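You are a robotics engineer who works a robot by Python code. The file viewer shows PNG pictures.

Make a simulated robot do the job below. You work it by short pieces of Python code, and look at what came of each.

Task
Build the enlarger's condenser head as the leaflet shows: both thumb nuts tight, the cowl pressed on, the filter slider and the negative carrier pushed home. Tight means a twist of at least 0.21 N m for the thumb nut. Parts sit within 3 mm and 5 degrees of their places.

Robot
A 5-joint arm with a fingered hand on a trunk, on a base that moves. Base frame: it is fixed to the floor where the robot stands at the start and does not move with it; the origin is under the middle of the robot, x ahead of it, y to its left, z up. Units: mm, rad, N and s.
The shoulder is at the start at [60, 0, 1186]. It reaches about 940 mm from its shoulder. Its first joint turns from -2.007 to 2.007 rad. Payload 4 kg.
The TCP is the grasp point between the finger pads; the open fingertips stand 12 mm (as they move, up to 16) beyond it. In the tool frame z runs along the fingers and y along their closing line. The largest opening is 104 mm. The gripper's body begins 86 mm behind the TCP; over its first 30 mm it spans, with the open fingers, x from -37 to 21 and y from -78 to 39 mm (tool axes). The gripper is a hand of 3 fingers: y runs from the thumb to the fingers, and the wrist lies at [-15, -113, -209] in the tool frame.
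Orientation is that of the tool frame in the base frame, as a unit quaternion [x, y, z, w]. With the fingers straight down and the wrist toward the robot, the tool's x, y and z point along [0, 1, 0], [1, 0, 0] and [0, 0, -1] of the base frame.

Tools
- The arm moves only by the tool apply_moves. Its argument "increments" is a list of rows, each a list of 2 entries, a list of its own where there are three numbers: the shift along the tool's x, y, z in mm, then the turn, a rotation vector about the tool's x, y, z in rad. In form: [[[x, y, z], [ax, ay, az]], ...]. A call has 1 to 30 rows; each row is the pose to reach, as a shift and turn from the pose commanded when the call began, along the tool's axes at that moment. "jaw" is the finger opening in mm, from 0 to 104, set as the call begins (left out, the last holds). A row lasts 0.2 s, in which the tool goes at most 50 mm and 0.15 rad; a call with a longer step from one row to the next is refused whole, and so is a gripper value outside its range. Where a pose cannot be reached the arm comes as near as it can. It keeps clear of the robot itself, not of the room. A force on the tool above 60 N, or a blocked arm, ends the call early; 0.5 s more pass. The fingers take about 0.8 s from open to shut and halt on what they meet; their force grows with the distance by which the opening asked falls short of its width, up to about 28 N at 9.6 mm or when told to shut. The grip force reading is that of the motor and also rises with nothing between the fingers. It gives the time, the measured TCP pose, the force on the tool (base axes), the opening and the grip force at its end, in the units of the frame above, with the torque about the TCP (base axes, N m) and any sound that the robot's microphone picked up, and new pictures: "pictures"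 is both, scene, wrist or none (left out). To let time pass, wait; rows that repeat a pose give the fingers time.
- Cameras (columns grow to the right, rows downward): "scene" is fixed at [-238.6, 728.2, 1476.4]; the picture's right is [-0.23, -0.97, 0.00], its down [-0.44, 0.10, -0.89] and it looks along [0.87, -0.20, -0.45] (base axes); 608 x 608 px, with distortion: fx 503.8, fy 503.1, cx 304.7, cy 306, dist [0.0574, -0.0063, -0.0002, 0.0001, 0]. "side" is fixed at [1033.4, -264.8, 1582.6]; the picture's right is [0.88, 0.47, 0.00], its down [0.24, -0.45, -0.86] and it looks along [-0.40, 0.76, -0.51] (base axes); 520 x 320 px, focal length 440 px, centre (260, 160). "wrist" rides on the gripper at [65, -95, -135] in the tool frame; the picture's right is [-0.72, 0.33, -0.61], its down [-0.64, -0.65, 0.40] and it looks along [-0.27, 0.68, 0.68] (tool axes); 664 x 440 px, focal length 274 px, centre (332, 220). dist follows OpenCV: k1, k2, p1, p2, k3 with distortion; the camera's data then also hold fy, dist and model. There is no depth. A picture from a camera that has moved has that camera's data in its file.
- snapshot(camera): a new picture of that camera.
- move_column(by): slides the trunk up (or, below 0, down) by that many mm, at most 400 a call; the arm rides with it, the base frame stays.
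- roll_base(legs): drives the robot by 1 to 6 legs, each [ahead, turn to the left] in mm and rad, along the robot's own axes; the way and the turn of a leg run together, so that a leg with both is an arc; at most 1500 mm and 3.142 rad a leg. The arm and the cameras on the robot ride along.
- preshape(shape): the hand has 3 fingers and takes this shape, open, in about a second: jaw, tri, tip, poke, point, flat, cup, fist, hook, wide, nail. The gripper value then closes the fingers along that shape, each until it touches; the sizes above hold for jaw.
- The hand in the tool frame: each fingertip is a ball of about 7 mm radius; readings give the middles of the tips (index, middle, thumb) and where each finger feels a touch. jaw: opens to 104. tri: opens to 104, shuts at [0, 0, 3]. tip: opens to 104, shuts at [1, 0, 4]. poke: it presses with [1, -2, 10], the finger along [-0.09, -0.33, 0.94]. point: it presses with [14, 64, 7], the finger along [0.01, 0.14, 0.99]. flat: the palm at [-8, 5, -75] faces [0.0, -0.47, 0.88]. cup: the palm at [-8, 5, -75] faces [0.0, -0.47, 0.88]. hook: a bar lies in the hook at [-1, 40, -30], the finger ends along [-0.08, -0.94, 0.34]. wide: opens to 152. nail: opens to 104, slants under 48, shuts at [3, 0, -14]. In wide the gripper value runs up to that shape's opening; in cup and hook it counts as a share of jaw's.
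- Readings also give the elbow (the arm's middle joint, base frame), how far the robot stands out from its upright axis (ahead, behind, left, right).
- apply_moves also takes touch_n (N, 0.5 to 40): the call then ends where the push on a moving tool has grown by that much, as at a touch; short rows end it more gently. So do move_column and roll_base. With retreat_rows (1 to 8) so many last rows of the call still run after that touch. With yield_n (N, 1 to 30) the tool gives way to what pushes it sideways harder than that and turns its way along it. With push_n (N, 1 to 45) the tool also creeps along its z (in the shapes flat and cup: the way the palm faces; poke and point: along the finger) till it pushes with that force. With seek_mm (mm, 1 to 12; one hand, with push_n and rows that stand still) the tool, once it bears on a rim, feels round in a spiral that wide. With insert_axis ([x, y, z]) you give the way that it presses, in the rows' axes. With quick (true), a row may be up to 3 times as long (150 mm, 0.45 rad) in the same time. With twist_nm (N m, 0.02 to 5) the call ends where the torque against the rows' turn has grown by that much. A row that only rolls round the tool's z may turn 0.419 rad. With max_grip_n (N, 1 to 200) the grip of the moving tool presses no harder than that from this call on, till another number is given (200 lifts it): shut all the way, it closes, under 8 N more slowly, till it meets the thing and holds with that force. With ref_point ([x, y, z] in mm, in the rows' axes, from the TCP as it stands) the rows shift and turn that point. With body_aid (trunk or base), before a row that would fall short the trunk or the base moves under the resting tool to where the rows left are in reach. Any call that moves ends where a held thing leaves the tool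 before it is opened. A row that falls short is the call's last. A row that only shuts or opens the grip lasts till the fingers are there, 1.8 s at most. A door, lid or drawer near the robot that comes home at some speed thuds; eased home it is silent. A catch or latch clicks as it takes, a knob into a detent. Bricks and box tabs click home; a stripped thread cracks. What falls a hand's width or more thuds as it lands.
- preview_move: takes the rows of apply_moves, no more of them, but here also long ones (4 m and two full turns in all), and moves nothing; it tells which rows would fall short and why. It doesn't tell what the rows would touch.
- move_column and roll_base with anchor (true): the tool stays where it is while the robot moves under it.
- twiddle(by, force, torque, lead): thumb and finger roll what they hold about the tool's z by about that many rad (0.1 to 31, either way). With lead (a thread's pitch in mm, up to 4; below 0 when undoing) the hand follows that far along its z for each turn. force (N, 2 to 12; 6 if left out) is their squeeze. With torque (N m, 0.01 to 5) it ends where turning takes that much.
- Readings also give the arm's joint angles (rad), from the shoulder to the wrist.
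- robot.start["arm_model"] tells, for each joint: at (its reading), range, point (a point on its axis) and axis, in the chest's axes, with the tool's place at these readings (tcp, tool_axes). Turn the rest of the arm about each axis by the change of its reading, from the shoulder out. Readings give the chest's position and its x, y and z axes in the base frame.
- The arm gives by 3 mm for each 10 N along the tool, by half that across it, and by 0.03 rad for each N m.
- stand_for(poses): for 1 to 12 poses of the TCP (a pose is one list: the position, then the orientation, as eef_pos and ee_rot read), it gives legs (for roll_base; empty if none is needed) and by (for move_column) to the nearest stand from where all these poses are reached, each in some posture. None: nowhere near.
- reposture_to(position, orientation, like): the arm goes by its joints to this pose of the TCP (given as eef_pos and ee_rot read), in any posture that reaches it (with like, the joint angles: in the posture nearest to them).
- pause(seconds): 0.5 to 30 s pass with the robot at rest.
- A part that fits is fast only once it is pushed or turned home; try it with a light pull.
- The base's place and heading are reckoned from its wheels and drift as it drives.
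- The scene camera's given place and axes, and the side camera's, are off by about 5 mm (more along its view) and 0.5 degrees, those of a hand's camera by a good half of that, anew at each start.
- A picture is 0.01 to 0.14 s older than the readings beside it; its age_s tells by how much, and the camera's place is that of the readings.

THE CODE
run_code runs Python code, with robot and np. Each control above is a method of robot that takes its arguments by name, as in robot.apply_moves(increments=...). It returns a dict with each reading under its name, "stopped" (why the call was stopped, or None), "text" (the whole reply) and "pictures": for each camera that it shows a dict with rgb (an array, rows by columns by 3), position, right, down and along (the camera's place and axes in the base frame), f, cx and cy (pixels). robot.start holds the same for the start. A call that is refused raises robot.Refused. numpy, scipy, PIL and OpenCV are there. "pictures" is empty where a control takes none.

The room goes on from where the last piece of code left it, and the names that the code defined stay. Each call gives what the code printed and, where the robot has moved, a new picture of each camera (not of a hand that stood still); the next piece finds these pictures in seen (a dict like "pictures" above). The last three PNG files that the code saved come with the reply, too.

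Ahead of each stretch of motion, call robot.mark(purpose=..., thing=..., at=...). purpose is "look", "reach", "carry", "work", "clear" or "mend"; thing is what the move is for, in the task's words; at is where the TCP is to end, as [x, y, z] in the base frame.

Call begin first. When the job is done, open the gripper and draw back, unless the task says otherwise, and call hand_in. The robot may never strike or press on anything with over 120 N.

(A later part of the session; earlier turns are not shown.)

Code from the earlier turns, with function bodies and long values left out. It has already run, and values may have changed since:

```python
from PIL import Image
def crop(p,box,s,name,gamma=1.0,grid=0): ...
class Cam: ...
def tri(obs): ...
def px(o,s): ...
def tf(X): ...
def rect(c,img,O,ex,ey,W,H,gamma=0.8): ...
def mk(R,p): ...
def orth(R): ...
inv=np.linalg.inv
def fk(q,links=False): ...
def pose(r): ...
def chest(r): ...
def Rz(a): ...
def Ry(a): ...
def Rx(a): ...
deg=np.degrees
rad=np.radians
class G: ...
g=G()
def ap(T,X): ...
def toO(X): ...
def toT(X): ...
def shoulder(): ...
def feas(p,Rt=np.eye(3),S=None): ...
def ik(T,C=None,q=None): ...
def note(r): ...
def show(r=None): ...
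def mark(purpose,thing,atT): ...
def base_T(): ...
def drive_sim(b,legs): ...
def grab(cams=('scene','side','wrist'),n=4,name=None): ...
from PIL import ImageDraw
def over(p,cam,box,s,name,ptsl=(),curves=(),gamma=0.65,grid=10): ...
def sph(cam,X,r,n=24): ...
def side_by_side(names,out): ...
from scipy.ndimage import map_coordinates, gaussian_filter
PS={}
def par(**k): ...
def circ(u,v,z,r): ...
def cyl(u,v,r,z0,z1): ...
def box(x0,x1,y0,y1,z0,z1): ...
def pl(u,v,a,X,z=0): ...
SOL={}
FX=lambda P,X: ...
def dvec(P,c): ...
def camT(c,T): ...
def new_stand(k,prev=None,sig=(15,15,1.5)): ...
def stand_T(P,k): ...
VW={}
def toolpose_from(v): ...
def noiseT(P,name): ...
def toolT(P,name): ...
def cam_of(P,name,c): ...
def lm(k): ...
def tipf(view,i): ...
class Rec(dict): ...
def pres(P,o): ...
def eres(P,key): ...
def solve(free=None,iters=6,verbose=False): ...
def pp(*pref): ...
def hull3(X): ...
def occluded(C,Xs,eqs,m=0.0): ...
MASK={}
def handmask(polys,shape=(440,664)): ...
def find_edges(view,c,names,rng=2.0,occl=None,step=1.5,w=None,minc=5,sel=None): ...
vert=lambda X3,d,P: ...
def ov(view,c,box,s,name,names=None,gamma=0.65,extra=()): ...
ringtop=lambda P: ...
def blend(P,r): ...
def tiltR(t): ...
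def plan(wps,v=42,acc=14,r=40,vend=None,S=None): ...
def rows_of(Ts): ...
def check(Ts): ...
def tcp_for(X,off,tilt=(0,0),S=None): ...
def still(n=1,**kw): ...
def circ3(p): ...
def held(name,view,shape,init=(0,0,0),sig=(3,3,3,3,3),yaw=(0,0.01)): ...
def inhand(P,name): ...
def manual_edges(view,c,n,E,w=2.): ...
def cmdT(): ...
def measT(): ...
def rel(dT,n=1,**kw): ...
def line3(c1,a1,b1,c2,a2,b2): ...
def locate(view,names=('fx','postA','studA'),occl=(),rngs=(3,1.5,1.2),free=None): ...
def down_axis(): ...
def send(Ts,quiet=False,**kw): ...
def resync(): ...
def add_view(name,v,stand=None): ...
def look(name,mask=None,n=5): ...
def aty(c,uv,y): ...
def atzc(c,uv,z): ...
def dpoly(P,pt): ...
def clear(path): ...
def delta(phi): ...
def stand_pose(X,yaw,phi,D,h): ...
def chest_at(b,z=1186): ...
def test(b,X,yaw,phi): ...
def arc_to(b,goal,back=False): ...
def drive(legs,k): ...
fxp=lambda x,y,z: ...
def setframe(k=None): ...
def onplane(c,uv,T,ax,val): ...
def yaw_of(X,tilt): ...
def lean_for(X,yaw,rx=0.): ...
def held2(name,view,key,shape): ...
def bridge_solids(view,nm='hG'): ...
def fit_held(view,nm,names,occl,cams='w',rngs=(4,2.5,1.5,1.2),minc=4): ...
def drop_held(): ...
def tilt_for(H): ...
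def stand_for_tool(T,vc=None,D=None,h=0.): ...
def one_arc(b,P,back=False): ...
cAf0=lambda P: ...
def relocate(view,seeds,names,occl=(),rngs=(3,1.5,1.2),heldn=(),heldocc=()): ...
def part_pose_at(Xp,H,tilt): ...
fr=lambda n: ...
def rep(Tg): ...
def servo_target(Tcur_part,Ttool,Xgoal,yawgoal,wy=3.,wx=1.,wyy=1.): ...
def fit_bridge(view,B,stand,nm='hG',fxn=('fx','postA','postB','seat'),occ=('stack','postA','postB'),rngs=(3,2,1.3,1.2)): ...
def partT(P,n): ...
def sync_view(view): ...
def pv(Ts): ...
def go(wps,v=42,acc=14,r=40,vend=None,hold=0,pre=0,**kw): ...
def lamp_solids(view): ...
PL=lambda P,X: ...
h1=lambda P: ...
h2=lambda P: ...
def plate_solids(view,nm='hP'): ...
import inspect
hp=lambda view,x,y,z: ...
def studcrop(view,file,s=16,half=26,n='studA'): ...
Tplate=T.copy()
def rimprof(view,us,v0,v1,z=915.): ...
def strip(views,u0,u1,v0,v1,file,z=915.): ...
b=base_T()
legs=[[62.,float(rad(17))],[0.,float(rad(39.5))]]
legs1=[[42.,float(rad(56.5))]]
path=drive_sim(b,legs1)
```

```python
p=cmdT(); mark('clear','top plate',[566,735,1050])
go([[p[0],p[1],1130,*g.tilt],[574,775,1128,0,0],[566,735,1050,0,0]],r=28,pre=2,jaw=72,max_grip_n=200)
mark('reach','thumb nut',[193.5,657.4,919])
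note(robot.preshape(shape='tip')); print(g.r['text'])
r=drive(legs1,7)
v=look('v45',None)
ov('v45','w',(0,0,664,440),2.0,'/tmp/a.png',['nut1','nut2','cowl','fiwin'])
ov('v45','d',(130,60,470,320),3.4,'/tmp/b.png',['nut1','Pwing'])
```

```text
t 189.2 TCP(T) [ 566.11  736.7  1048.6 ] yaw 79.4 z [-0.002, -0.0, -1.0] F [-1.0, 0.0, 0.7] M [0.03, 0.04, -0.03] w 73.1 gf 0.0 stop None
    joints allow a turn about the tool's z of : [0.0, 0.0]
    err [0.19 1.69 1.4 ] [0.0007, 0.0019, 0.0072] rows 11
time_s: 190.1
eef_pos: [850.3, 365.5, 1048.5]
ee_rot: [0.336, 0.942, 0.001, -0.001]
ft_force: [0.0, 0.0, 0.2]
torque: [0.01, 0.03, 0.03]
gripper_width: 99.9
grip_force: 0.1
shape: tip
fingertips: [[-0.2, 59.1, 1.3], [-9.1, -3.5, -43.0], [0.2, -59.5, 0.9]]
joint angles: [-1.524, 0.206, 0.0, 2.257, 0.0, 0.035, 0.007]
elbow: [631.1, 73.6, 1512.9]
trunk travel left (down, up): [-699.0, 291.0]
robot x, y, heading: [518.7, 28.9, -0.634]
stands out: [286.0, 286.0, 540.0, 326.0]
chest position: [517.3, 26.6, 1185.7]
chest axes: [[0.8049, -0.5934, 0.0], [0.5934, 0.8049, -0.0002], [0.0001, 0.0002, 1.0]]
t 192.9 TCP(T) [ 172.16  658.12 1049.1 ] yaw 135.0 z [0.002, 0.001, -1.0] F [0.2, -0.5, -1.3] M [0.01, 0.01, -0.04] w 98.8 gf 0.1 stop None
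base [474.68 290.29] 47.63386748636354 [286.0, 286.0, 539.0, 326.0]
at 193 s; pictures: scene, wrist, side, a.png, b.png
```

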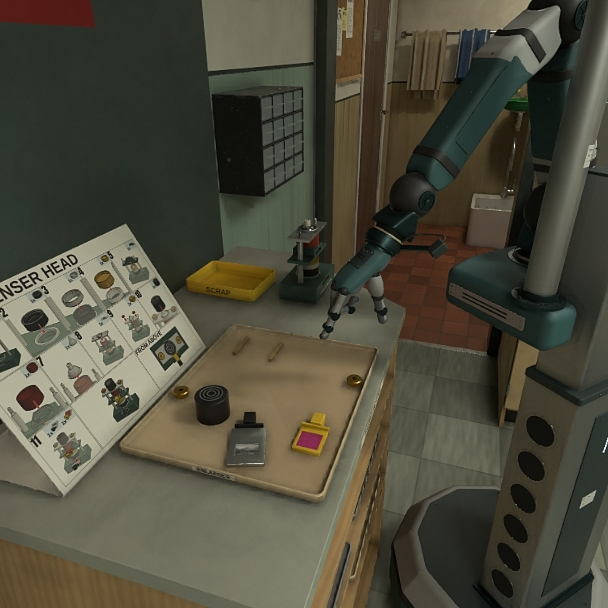

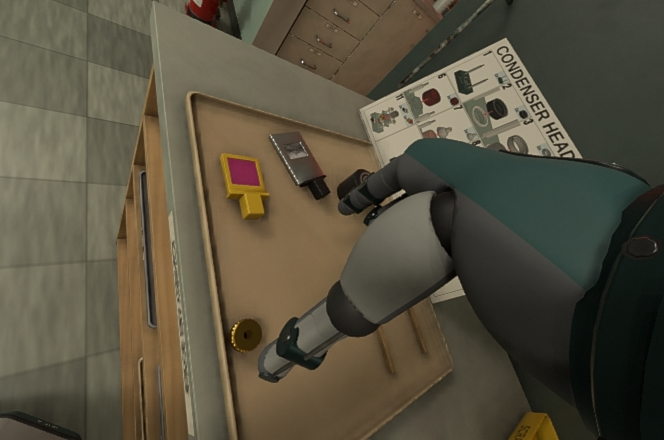

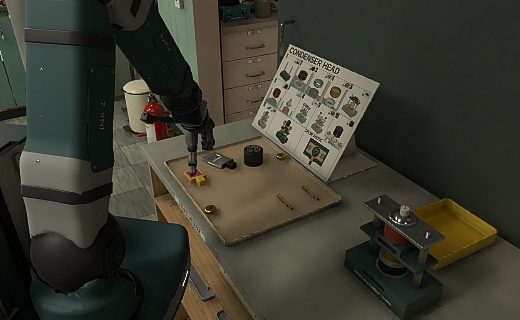

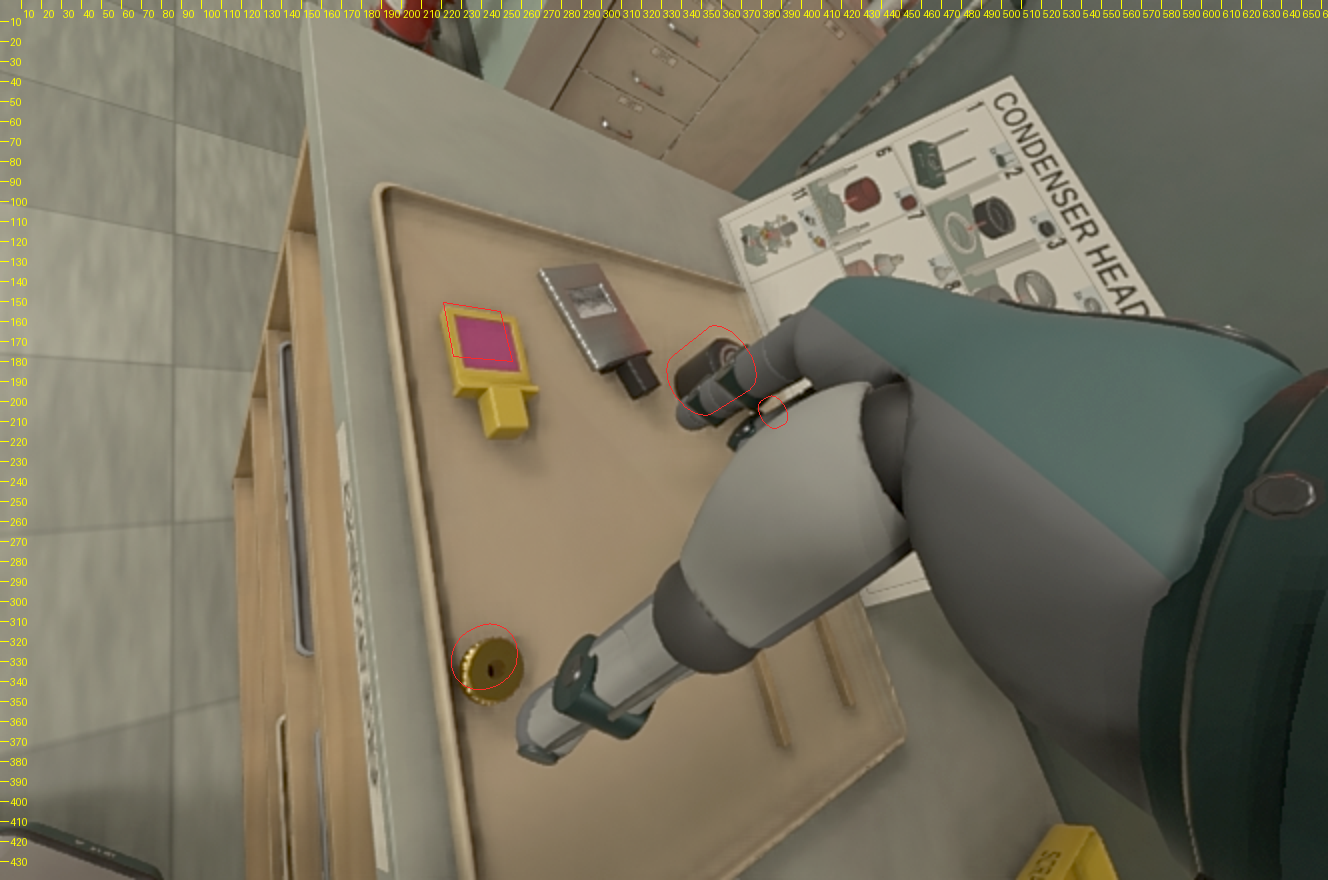

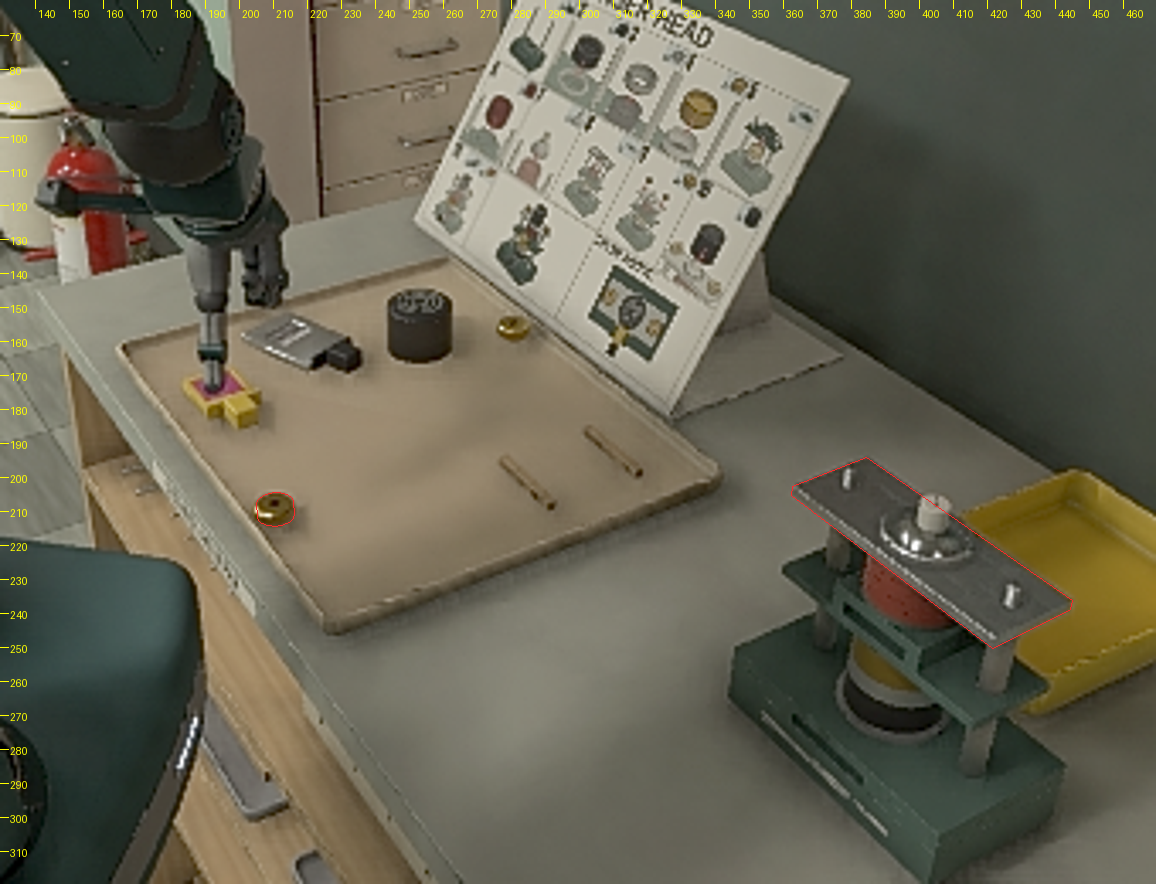

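```python
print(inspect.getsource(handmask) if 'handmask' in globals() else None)
w2=px((0,0),2.0)
HT104=np.zeros((440,664),np.uint8)
import cv2
cv2.fillPoly(HT104,[np.array([[252,372],[262,338],[285,312],[325,288],[345,240],[358,218],[334,212],[336,196],[372,166],[405,135],[500,140],[664,180],[664,440],[590,440],[490,345],[455,285],[385,335],[330,350],[322,375],[272,388]],np.int32)],1)
MASK['v45','w']=HT104
seeds=[(lm('nut1'),w2(497,668)),(lm('m3'),w2(454,314)),(lm('m4'),w2(510,322)),(lm('m1'),w2(519,371)),(lm('m2'),w2(463,368)),(lm('carK2'),w2(540,270)),(lm('carK1'),w2(597,263))]
relocate('v45',seeds,['nut1','fiwin','cowl'],rngs=(2,1.5,1.2))
ov('v45','w',(190,110,400,380),4,'/tmp/a.png',['nut1','nut2','cowl','fiwin'])
show(); pp('nut1','nut2')
```

```text
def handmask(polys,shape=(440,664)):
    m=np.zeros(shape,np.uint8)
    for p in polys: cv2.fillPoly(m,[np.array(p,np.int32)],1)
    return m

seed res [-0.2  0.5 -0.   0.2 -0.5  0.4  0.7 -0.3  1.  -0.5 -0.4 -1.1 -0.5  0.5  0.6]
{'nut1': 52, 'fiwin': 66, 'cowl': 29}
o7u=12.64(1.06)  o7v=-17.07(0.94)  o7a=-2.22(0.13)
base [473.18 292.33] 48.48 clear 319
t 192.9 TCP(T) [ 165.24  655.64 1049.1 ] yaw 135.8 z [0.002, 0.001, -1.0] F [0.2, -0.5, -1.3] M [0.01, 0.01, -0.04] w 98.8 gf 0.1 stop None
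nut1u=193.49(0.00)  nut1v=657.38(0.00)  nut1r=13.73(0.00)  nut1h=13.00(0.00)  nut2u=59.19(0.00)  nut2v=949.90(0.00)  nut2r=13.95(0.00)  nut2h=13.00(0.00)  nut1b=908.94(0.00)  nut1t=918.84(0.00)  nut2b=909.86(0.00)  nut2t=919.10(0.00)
at 193 s; pictures: a.png
```

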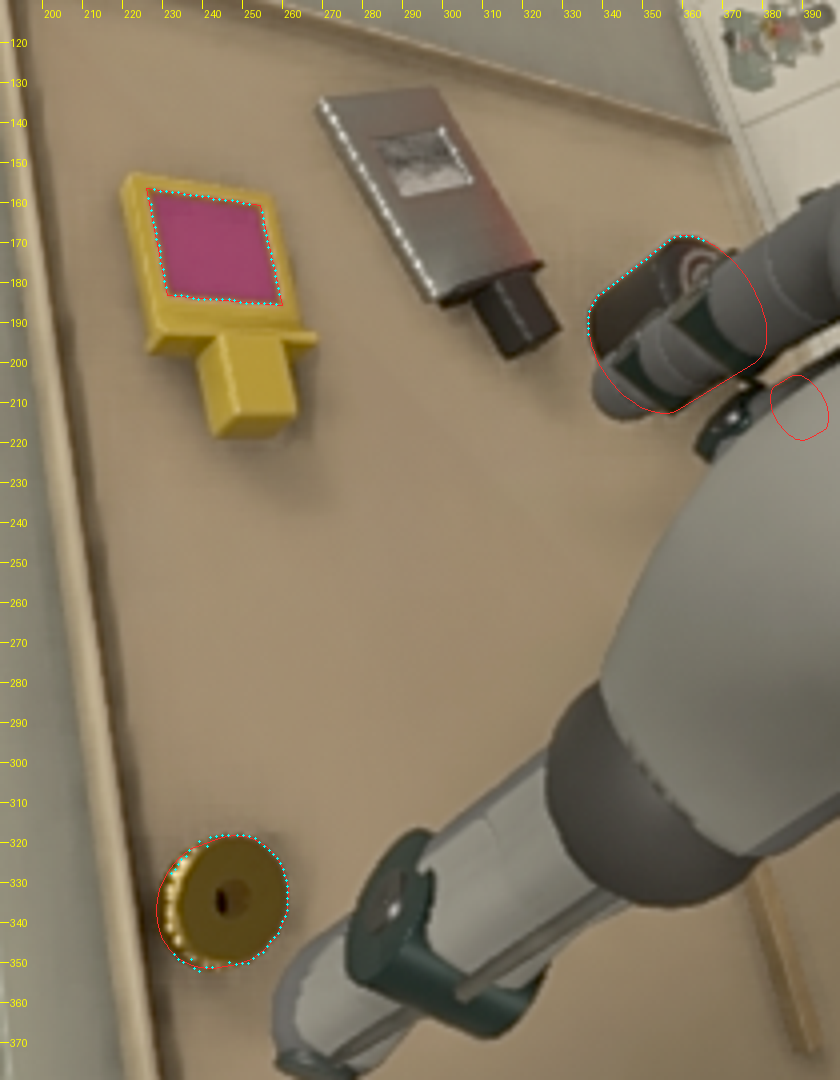

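```python
sync_view('v45')
N=np.array([PS['nut1u'],PS['nut1v']]); yw=yaw_of([*N,920],(0,0)); print(yw); ey=np.array([np.cos(rad(yw)),np.sin(rad(yw))])
h=N+1.5*ey
go([[h[0],h[1],985,0,0],[h[0],h[1],944,0,0]],jaw=35,vend=6)
print(g.r['fingertips'])
v=look('v46',None)
ov('v46','w',(150,100,450,380),3.6,'/tmp/a.png',['nut1','fiwin'],extra=[ap(toolT(PS,'v46'),np.array(g.r['fingertips']))])
ov('v46','d',(170,150,250,230),10,'/tmp/b.png',['nut1'],extra=[ap(toolT(PS,'v46'),np.array(g.r['fingertips']))])
```

```text
133.03351626060714
t 194.6 TCP(T) [193.1  658.88 944.  ] yaw 133.2 z [0.003, -0.0, -1.0] F [0.2, 0.0, 0.6] M [0.0, -0.03, -0.02] w 31.7 gf 0.0 stop None
    joints allow a turn about the tool's z of : [0.0, 0.0]
    err [-0.74 -0.13  0.  ] [0.0022, -0.0018, -0.0024] rows 6
[[-0.4, 20.6, 2.8], [-9.5, -3.7, -47.9], [0.3, -21.5, 2.4]]
at 195 s; pictures: scene, wrist, side, a.png, b.png
```

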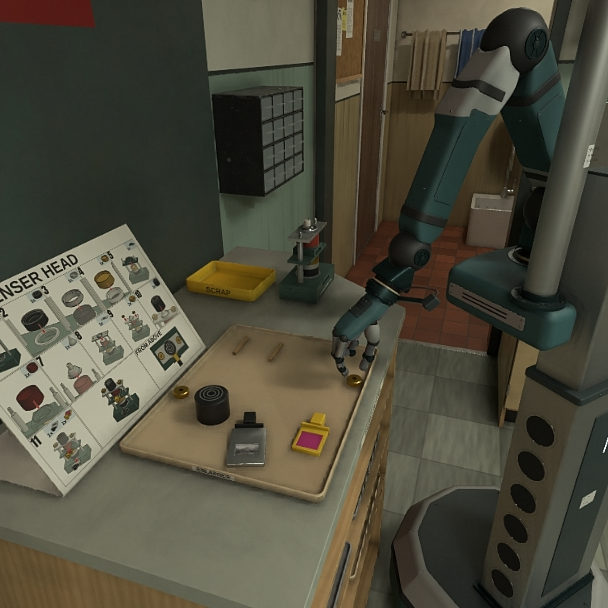

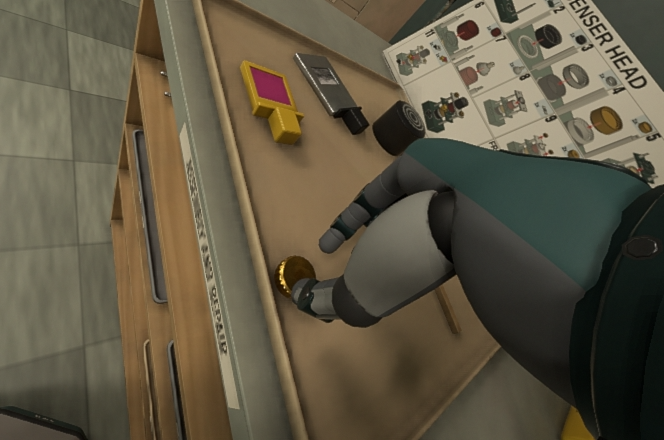

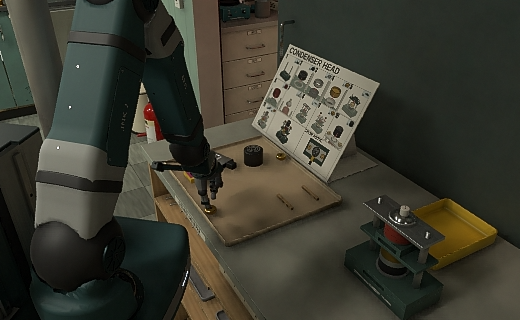

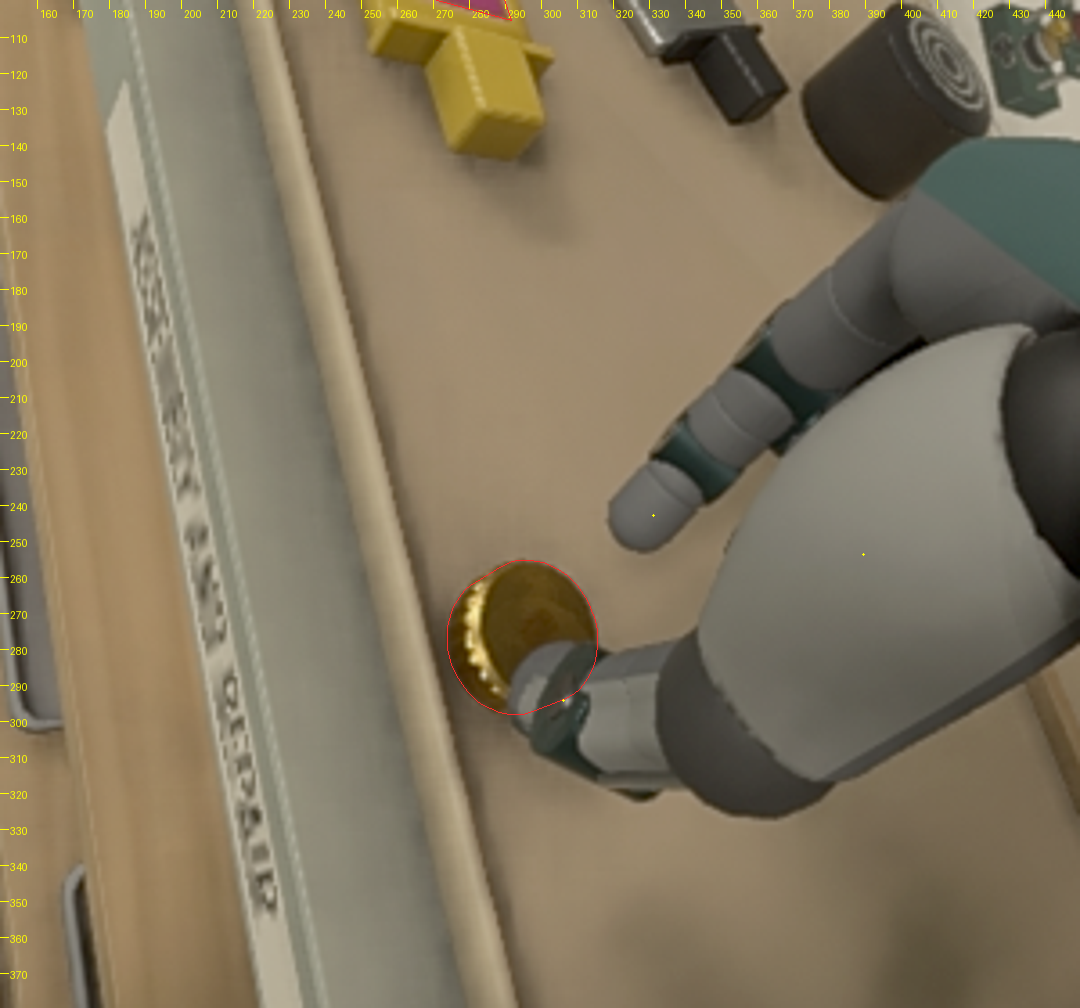

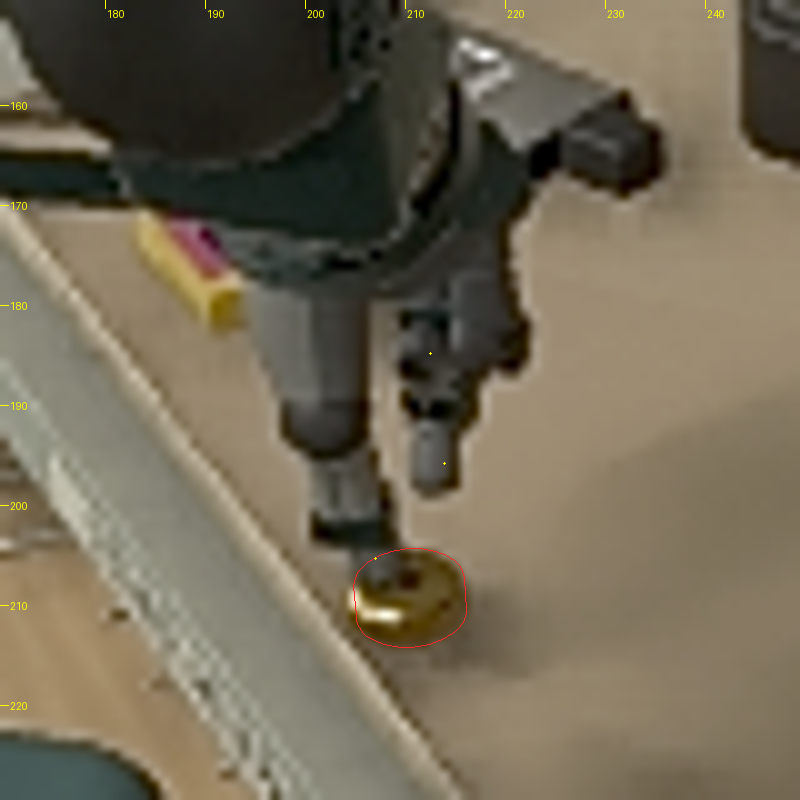

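```python
HT35=handmask([[[286,298],[288,282],[300,274],[330,272],[342,245],[328,258],[314,248],[318,232],[350,195],[372,166],[405,135],[500,140],[664,180],[664,440],[590,440],[490,345],[455,285],[385,322],[360,332],[320,326],[296,314]]])
MASK['v46','w']=HT35
locate('v46',names=('nut1','fiwin','cowl'),rngs=(2,1.5,1.2),free=lambda n:n.startswith('nv46_') or n.startswith('o7'))
setframe(); Tt=toolT(PS,'v46'); print(np.round(Tt,3)); print('nut in tool',ap(inv(Tt),[N[0],N[1],915]))
ov('v46','w',(220,40,440,330),3.6,'/tmp/a.png',['nut1','fiwin','cowl'])
```

```text
v46 {'nut1': 57, 'fiwin': 81, 'cowl': 77} [np.float64(-0.16), np.float64(-0.09), np.float64(0.29), np.float64(0.01), np.float64(0.0), np.float64(0.01)]
base [473.36 292.54] 48.47 clear 319
[[ -0.73  -0.68   0.   193.91]
 [ -0.68   0.73  -0.   658.92]
 [  0.    -0.    -1.   943.67]
 [  0.     0.     0.     1.  ]]
nut in tool [ 1.34 -0.74 28.67]
at 195 s; pictures: a.png
```

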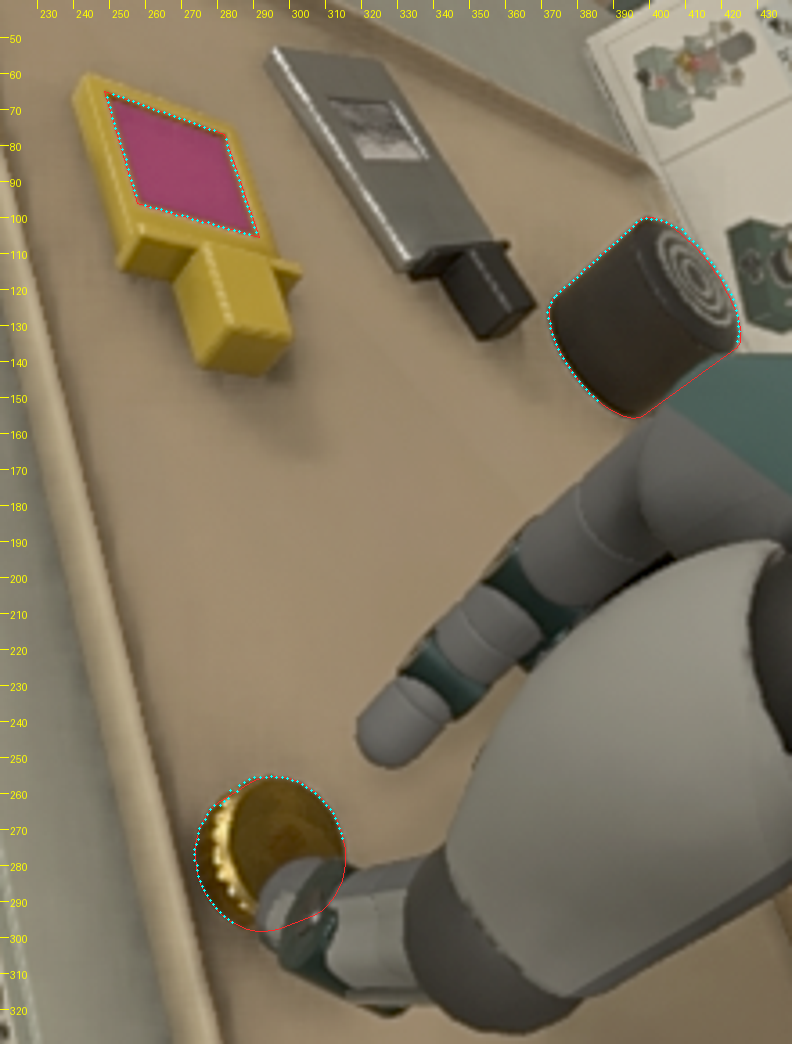

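```python
sync_view('v46')
def rows_at(pts,tilt=(0,0)): return [feas(toO(np.array(p,float)),tiltR(tilt)) for p in pts]
P_=lambda s,z:[*(N+s*ey),z]
pts=[P_(2.5,939),P_(3.0,932),P_(3.4,927),P_(4,924.3),P_(7,923.9),P_(10.3,923.6),P_(10.0,921.5),P_(9.4,919.3),P_(9.3,918.1)]
Ts=rows_at(pts); print(pv(Ts)); r=send(Ts,jaw=42,touch_n=3); print(g.r['fingertips'])
v=look('v47',None)
ov('v47','w',(240,200,400,350),6,'/tmp/a.png',['nut1'])
```

```text
every row is in reach
t 196.2 TCP(T) [190.19 659.52 928.1 ] yaw 133.2 z [0.002, -0.003, -1.0] F [-1.0, -0.4, 2.4] M [-0.1, 0.01, 0.02] w 41.8 gf 0.1 stop stopped in row 5: the force on the tool changed by as much as was asked; the commanded pose now lies on the row's line, as far along as the tool got
    touch : [None, None, [1.8, -32.1, 12.0]]
    joints allow a turn about the tool's z of : [0.0, 0.0]
    stopped in row 5 : the force on the tool changed by as much as was asked; the commanded pose now lies on the row's line, as far along as the tool got
    err [  0.96  -5.49 -10.  ] [0.004, 0.0005, -0.0018] rows 9
[[0.4, 27.8, 4.6], [-8.8, -3.1, -47.3], [-0.4, -28.5, 3.1]]
at 196 s; pictures: scene, wrist, side, a.png
```

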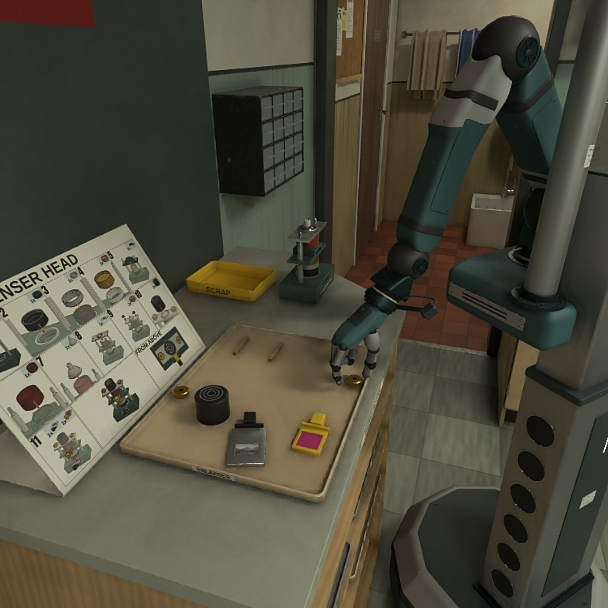

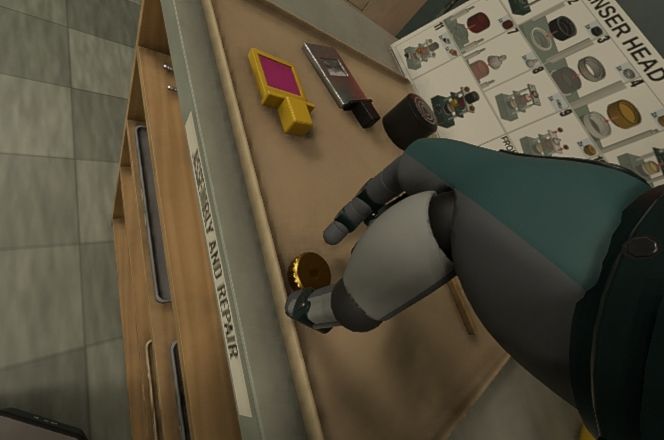

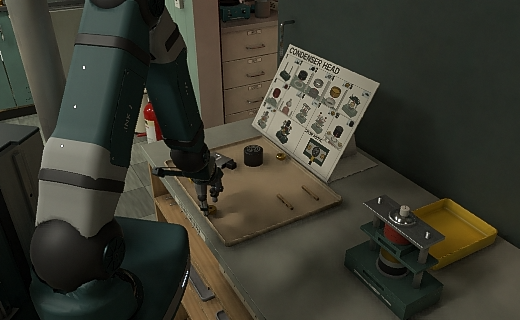

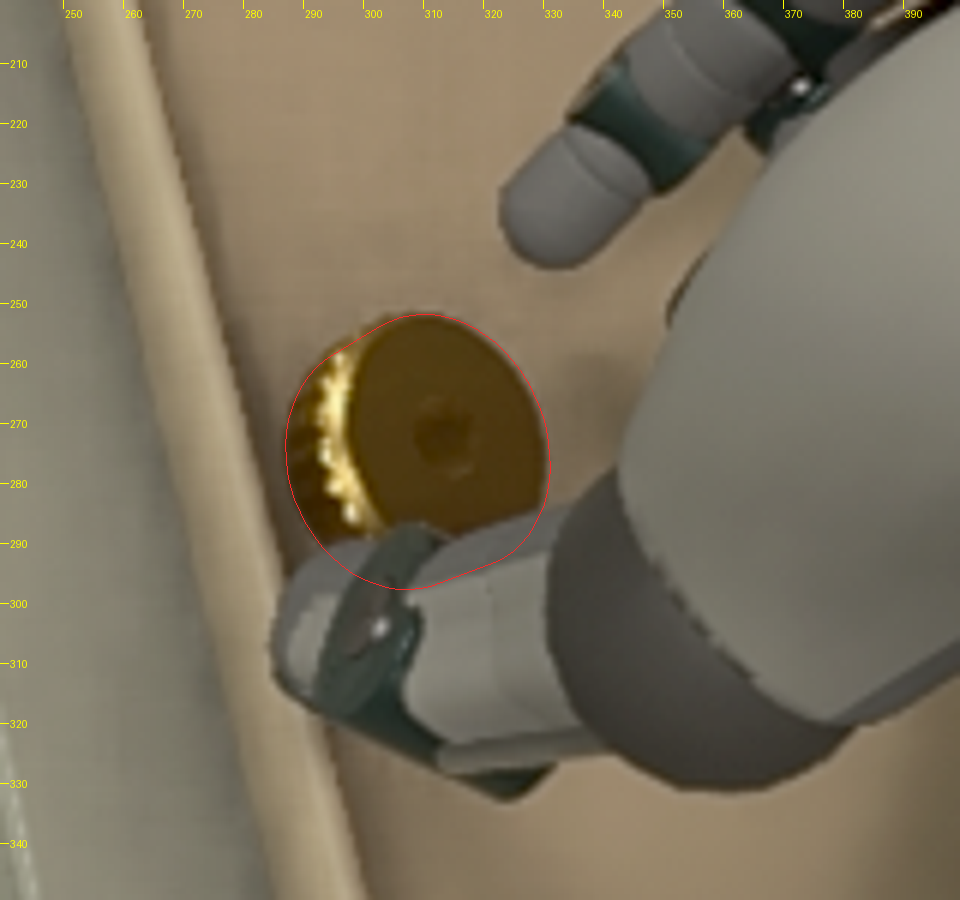

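```python
pts=[P_(6.5,928.3),P_(9.5,926.9),P_(12.5,925.3),P_(15.5,924.6),P_(15.5,922.5),P_(15,920.3),P_(14.8,918.6)]
Ts=rows_at(pts); print(pv(Ts)); r=send(Ts,touch_n=3); print(g.r['fingertips'])
v=look('v48',None)
ov('v48','w',(240,200,400,350),6,'/tmp/a.png',['nut1'])
```

```text
every row is in reach
t 197.2 TCP(T) [189.18 660.89 927.6 ] yaw 133.2 z [0.002, -0.003, -1.0] F [0.4, 0.5, -0.7] M [0.04, 0.04, 0.03] w 43.9 gf 0.1 stop stopped in row 3: the force on the tool changed by as much as was asked; the commanded pose now lies on the row's line, as far along as the tool got
    joints allow a turn about the tool's z of : [0.0, 0.0]
    stopped in row 3 : the force on the tool changed by as much as was asked; the commanded pose now lies on the row's line, as far along as the tool got
    err [ 0.76 -9.29 -9.  ] [0.004, 0.0005, -0.0019] rows 7
[[0.4, 27.8, 4.6], [-8.8, -3.1, -47.3], [0.3, -29.3, 3.5]]
at 197 s; pictures: scene, wrist, side, a.png
```

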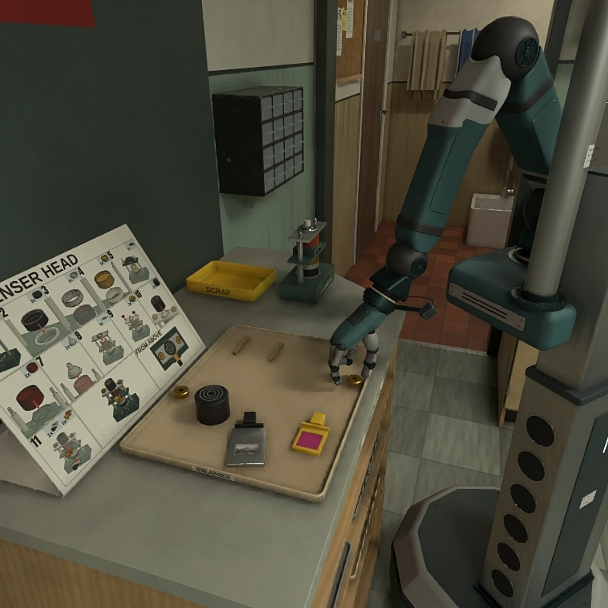

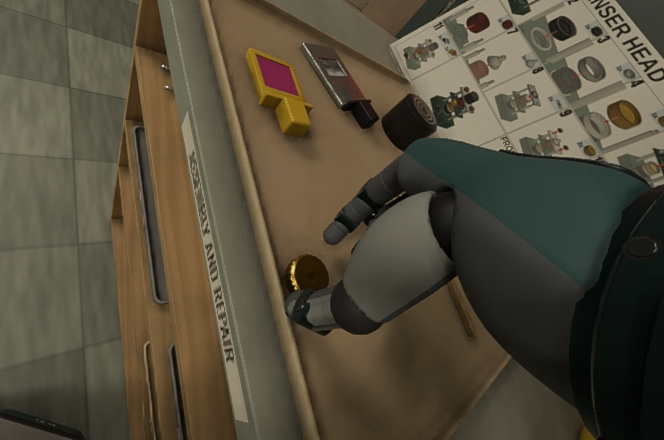

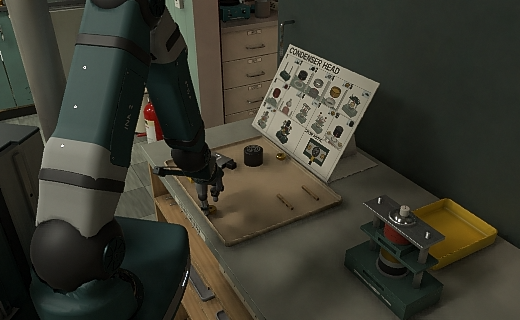

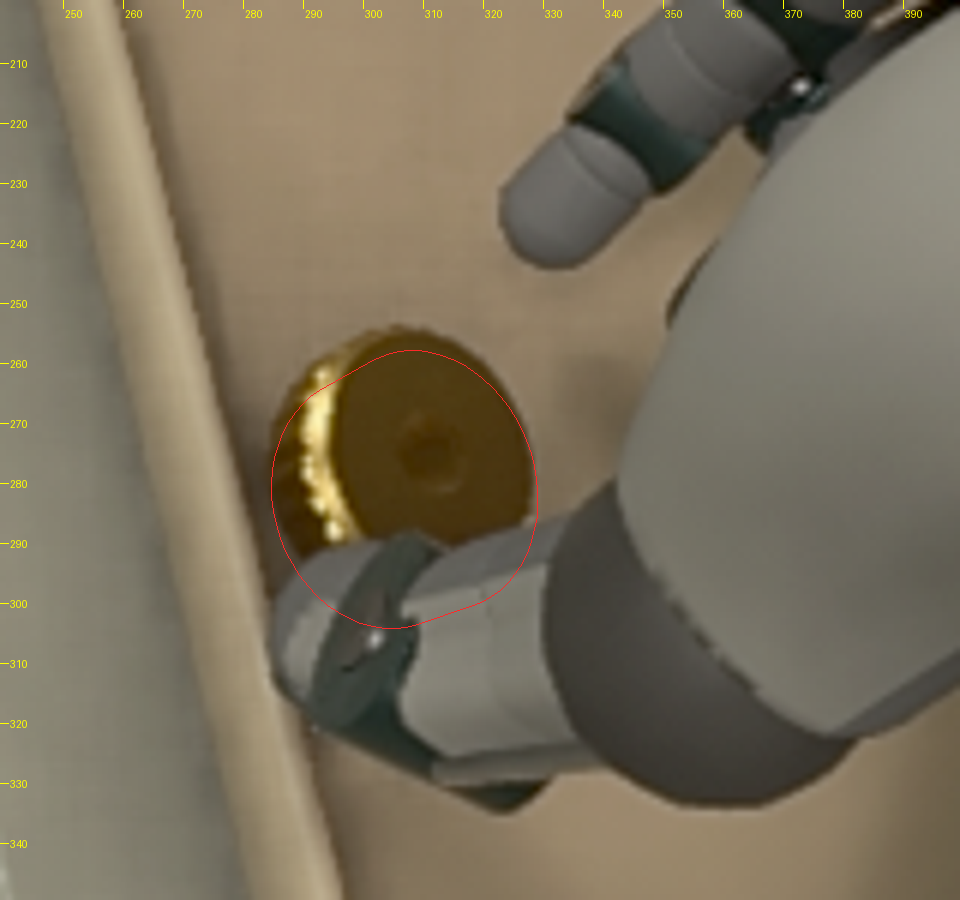

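```python
HT42=handmask([[[281,300],[286,286],[305,282],[330,280],[340,255],[334,248],[320,244],[320,226],[350,195],[372,166],[405,135],[500,140],[664,180],[664,440],[590,440],[490,345],[455,285],[385,325],[360,338],[320,338],[286,320]]])
for vw in('v47','v48'):
    MASK[vw,'w']=HT42; locate(vw,names=('fiwin','cowl'),rngs=(3,1.5,1.2))
    Tt=toolT(PS,vw); print(Tt[:3,3],'s',(Tt[:2,3]-N)@ey,'x',(Tt[:2,3]-N)@Tt[:2,0])
ov('v48','w',(220,40,440,350),3.4,'/tmp/a.png',['nut1','fiwin','cowl'])
print(cmdT())
```

```text
v47 {'fiwin': 84, 'cowl': 82} [np.float64(0.06), np.float64(-0.18), np.float64(0.13), np.float64(0.02), np.float64(0.01), np.float64(-0.01)]
[190.95 658.89 927.08] s 2.8423014009486613 x 0.8228879138462291
v48 {'fiwin': 86, 'cowl': 82} [np.float64(1.81), np.float64(-0.51), np.float64(-1.15), np.float64(-0.06), np.float64(-0.19), np.float64(-0.16)]
[189.26 661.31 927.38] s 5.764778864643063 x 0.41241051597815453
[189.18 660.89 927.6 ]
at 197 s; pictures: a.png
```

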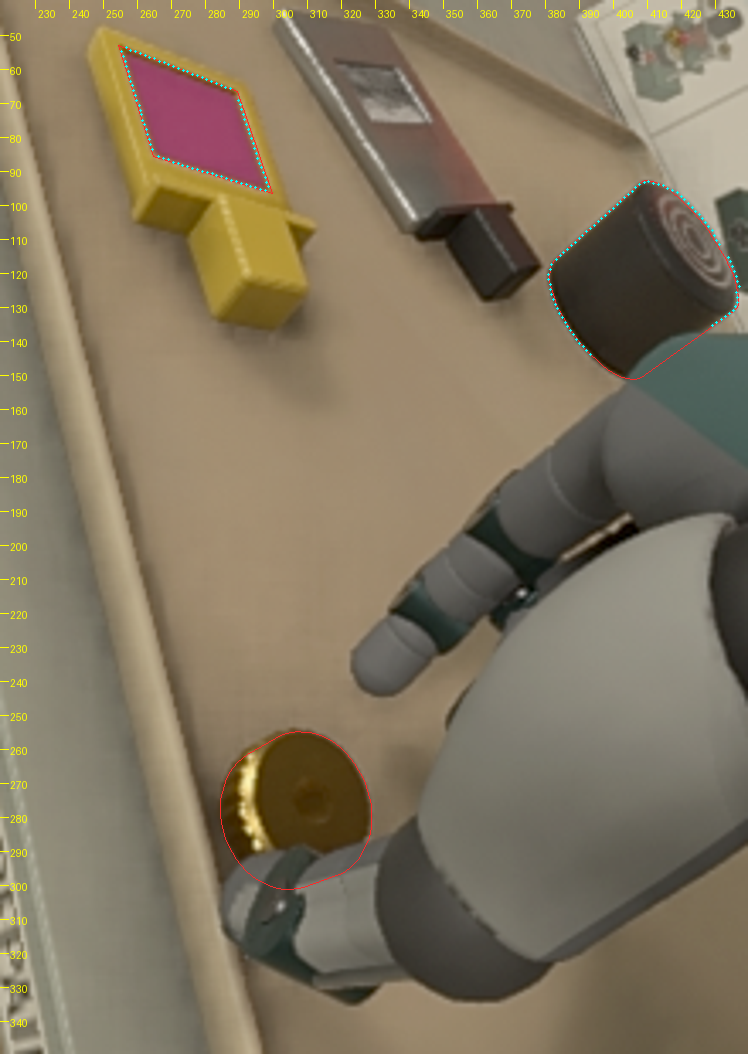

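```python
sync_view('v48')
pts=[P_(8.5,927.0),P_(11.5,926.0),P_(14.5,924.8),P_(16.5,924.4),P_(16.3,922.4),P_(15.8,920.3),P_(15.6,918.7)]
Ts=rows_at(pts); r=send(Ts,touch_n=5); print(g.r['fingertips'])
v=look('v49',HT42); locate('v49',names=('fiwin','cowl'),rngs=(3,1.5,1.2)); Tt=toolT(PS,'v49'); print(Tt[:3,3],'s',(Tt[:2,3]-N)@ey,'x',(Tt[:2,3]-N)@Tt[:2,0])
ov('v49','w',(240,200,400,350),6,'/tmp/a.png',['nut1'])
```

```text
t 198.8 TCP(T) [182.84 668.56 924.8 ] yaw 133.2 z [0.003, -0.0, -1.0] F [0.1, -0.9, -1.4] M [0.0, 0.03, -0.01] w 41.5 gf 0.0 stop stopped in row 6: the force on the tool changed by as much as was asked; the commanded pose now lies on the row's line, as far along as the tool got
    joints allow a turn about the tool's z of : [0.0, 0.0]
    stopped in row 6 : the force on the tool changed by as much as was asked; the commanded pose now lies on the row's line, as far along as the tool got
    err [ 0.16 -0.16 -6.1 ] [0.0022, -0.0018, -0.0017] rows 7
[[0.4, 27.8, 4.6], [-8.8, -3.1, -47.3], [-0.9, -28.0, 2.4]]
v49 {'fiwin': 90, 'cowl': 82} [np.float64(1.45), np.float64(-0.72), np.float64(-1.03), np.float64(-0.09), np.float64(-0.11), np.float64(-0.14)]
[182.9  669.95 924.62] s 16.418995427249342 x -0.847614298865079
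at 199 s; pictures: scene, wrist, side, a.png
```

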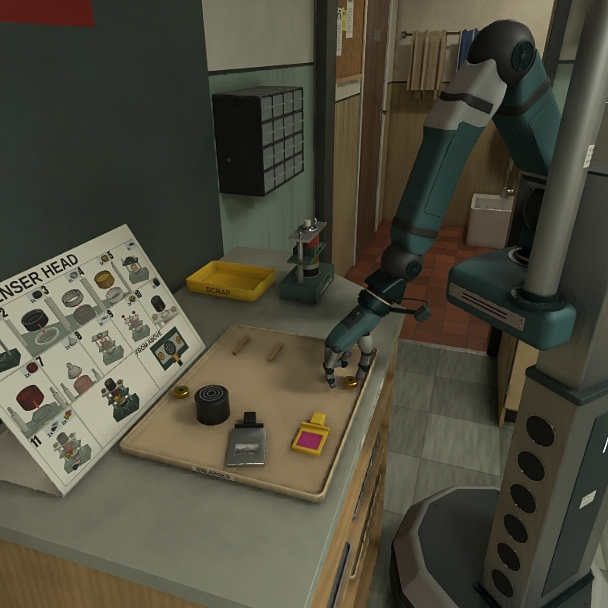

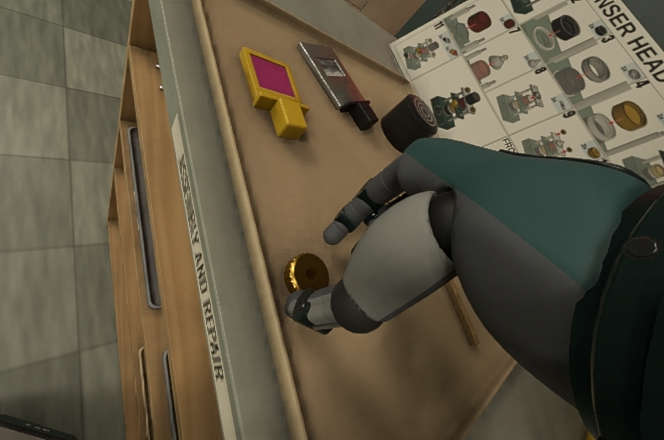

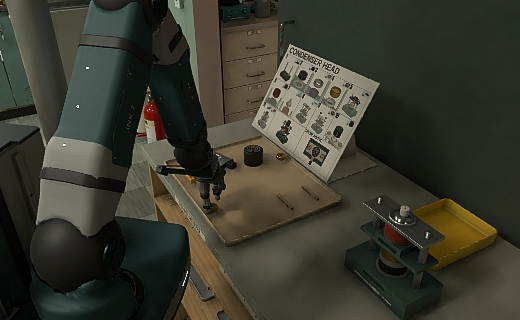

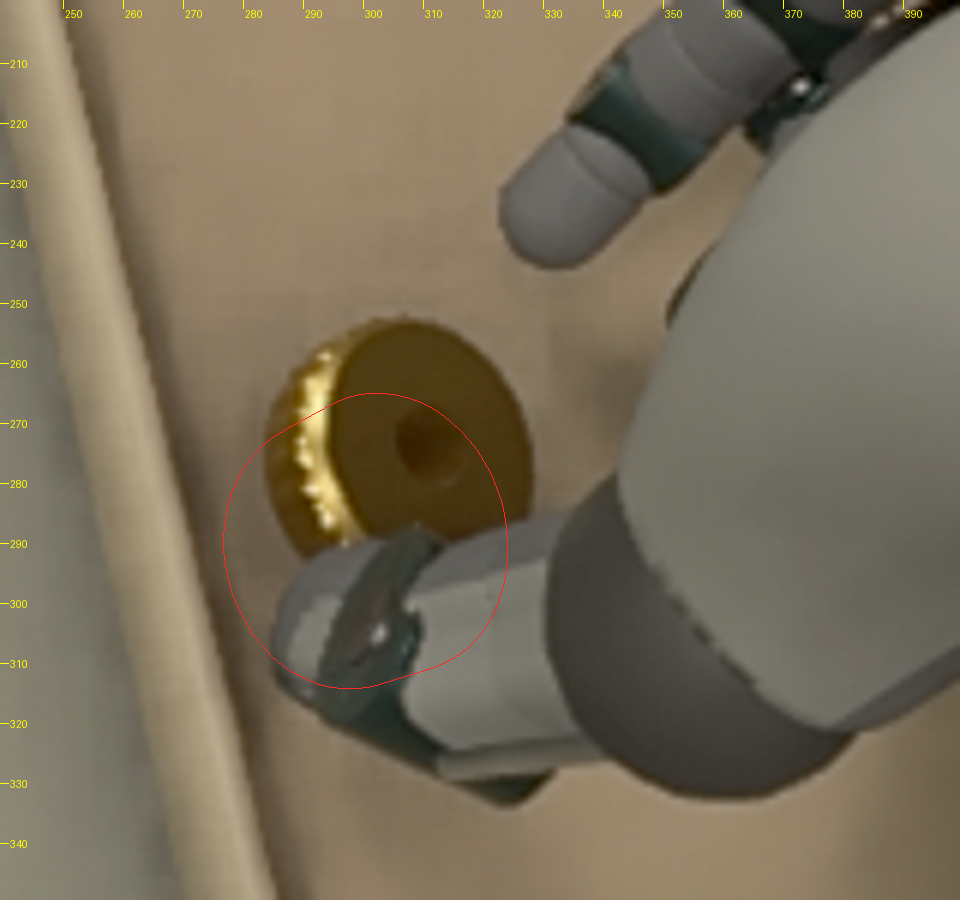

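```python
par(n1u=(N[0]+10*ey[0],6),n1v=(N[1]+10*ey[1],6))
SOL['n1']=lambda P:cyl(P['n1u'],P['n1v'],P['nut1r'],P['nut1b'],P['nut1t'])
for rg in(4,2,1.3):
    find_edges('v49','w',['n1'],rng=rg,minc=3); solve(free=lambda n:n in('n1u','n1v'),iters=3)
N1=np.array([PS['n1u'],PS['n1v']]); print(N1,'in tool',ap(inv(Tt),[*N1,915]))
ov('v49','w',(240,200,400,350),6,'/tmp/a.png',['n1'])
```

```text
[186.33 663.89] in tool [ 1.64 -6.71  9.66]
at 199 s; pictures: a.png
```

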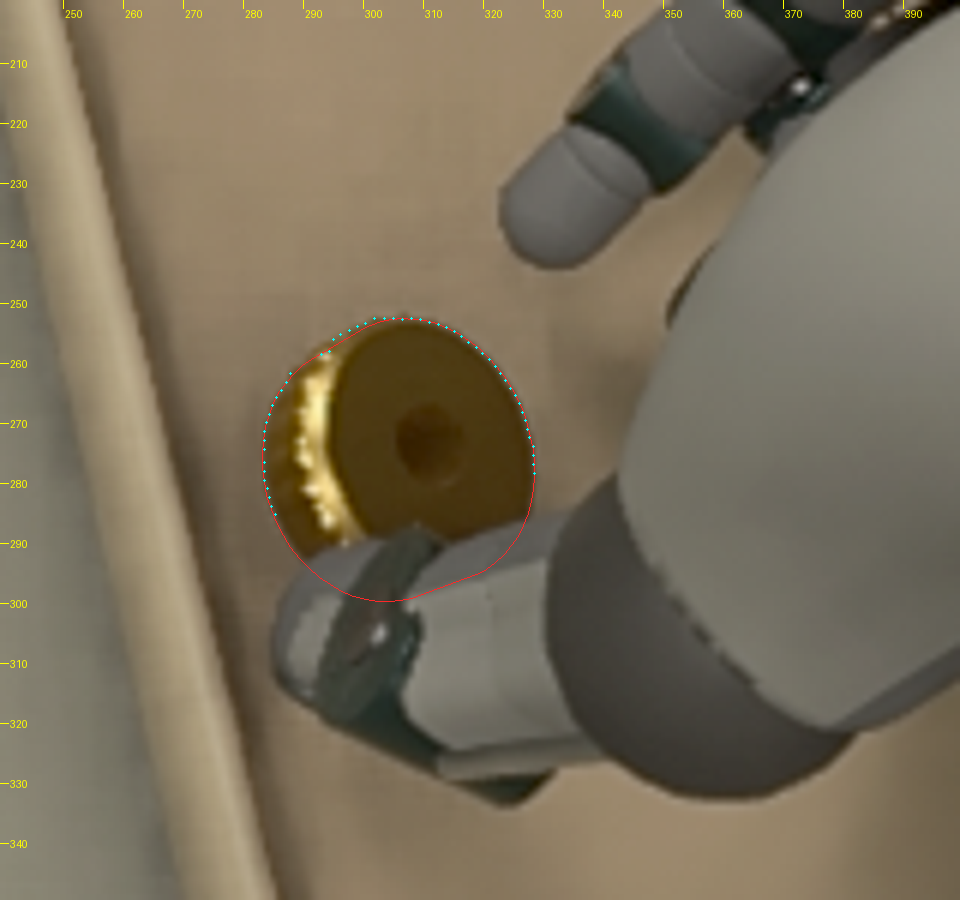

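```python
sync_view('v49'); ex=Tt[:2,0]
Q=lambda dy,z:[*(N1+dy*ey),z]
r=send(rows_at([Q(4.6,924.4),Q(4.3,922.5),Q(4.3,920.2),Q(4.3,918.6)]),touch_n=5)
if r['stopped'] is None:
    r=still(1,jaw=0,max_grip_n=10); print(g.r['fingertips'])
v=look('v50',None)
ov('v50','w',(260,210,380,330),8,'/tmp/a.png',['n1'])
```

```text
t 200.1 TCP(T) [182.96 667.13 919.7 ] yaw 133.2 z [0.001, -0.002, -1.0] F [0.1, 0.5, 0.3] M [0.01, -0.02, 0.06] w 41.9 gf 0.1 stop None
    touch : [None, None, [2.3, -37.0, 4.9]]
    joints allow a turn about the tool's z of : [0.0, 0.0]
    err [ 0.24  0.37 -1.1 ] [0.002, 0.0002, -0.0001] rows 4
t 201.8 TCP(T) [182.93 667.   919.2 ] yaw 133.2 z [0.001, -0.002, -1.0] F [0.5, -0.1, 0.7] M [0.01, -0.02, -0.01] w 23.0 gf 9.5 stop None
    mean force : [0.01, -0.08, 0.16]
    touch : [[0.3, 15.7, 3.6], None, [-0.1, -12.1, 3.0]]
    joints allow a turn about the tool's z of : [0.0, 0.0]
    err [ 0.36  0.29 -0.6 ] [0.002, 0.0002, -0.0001] rows 1
[[0.9, 18.8, 3.8], [-8.9, -2.7, -51.3], [0.0, -17.6, 3.2]]
at 202 s; pictures: scene, wrist, side, a.png
```

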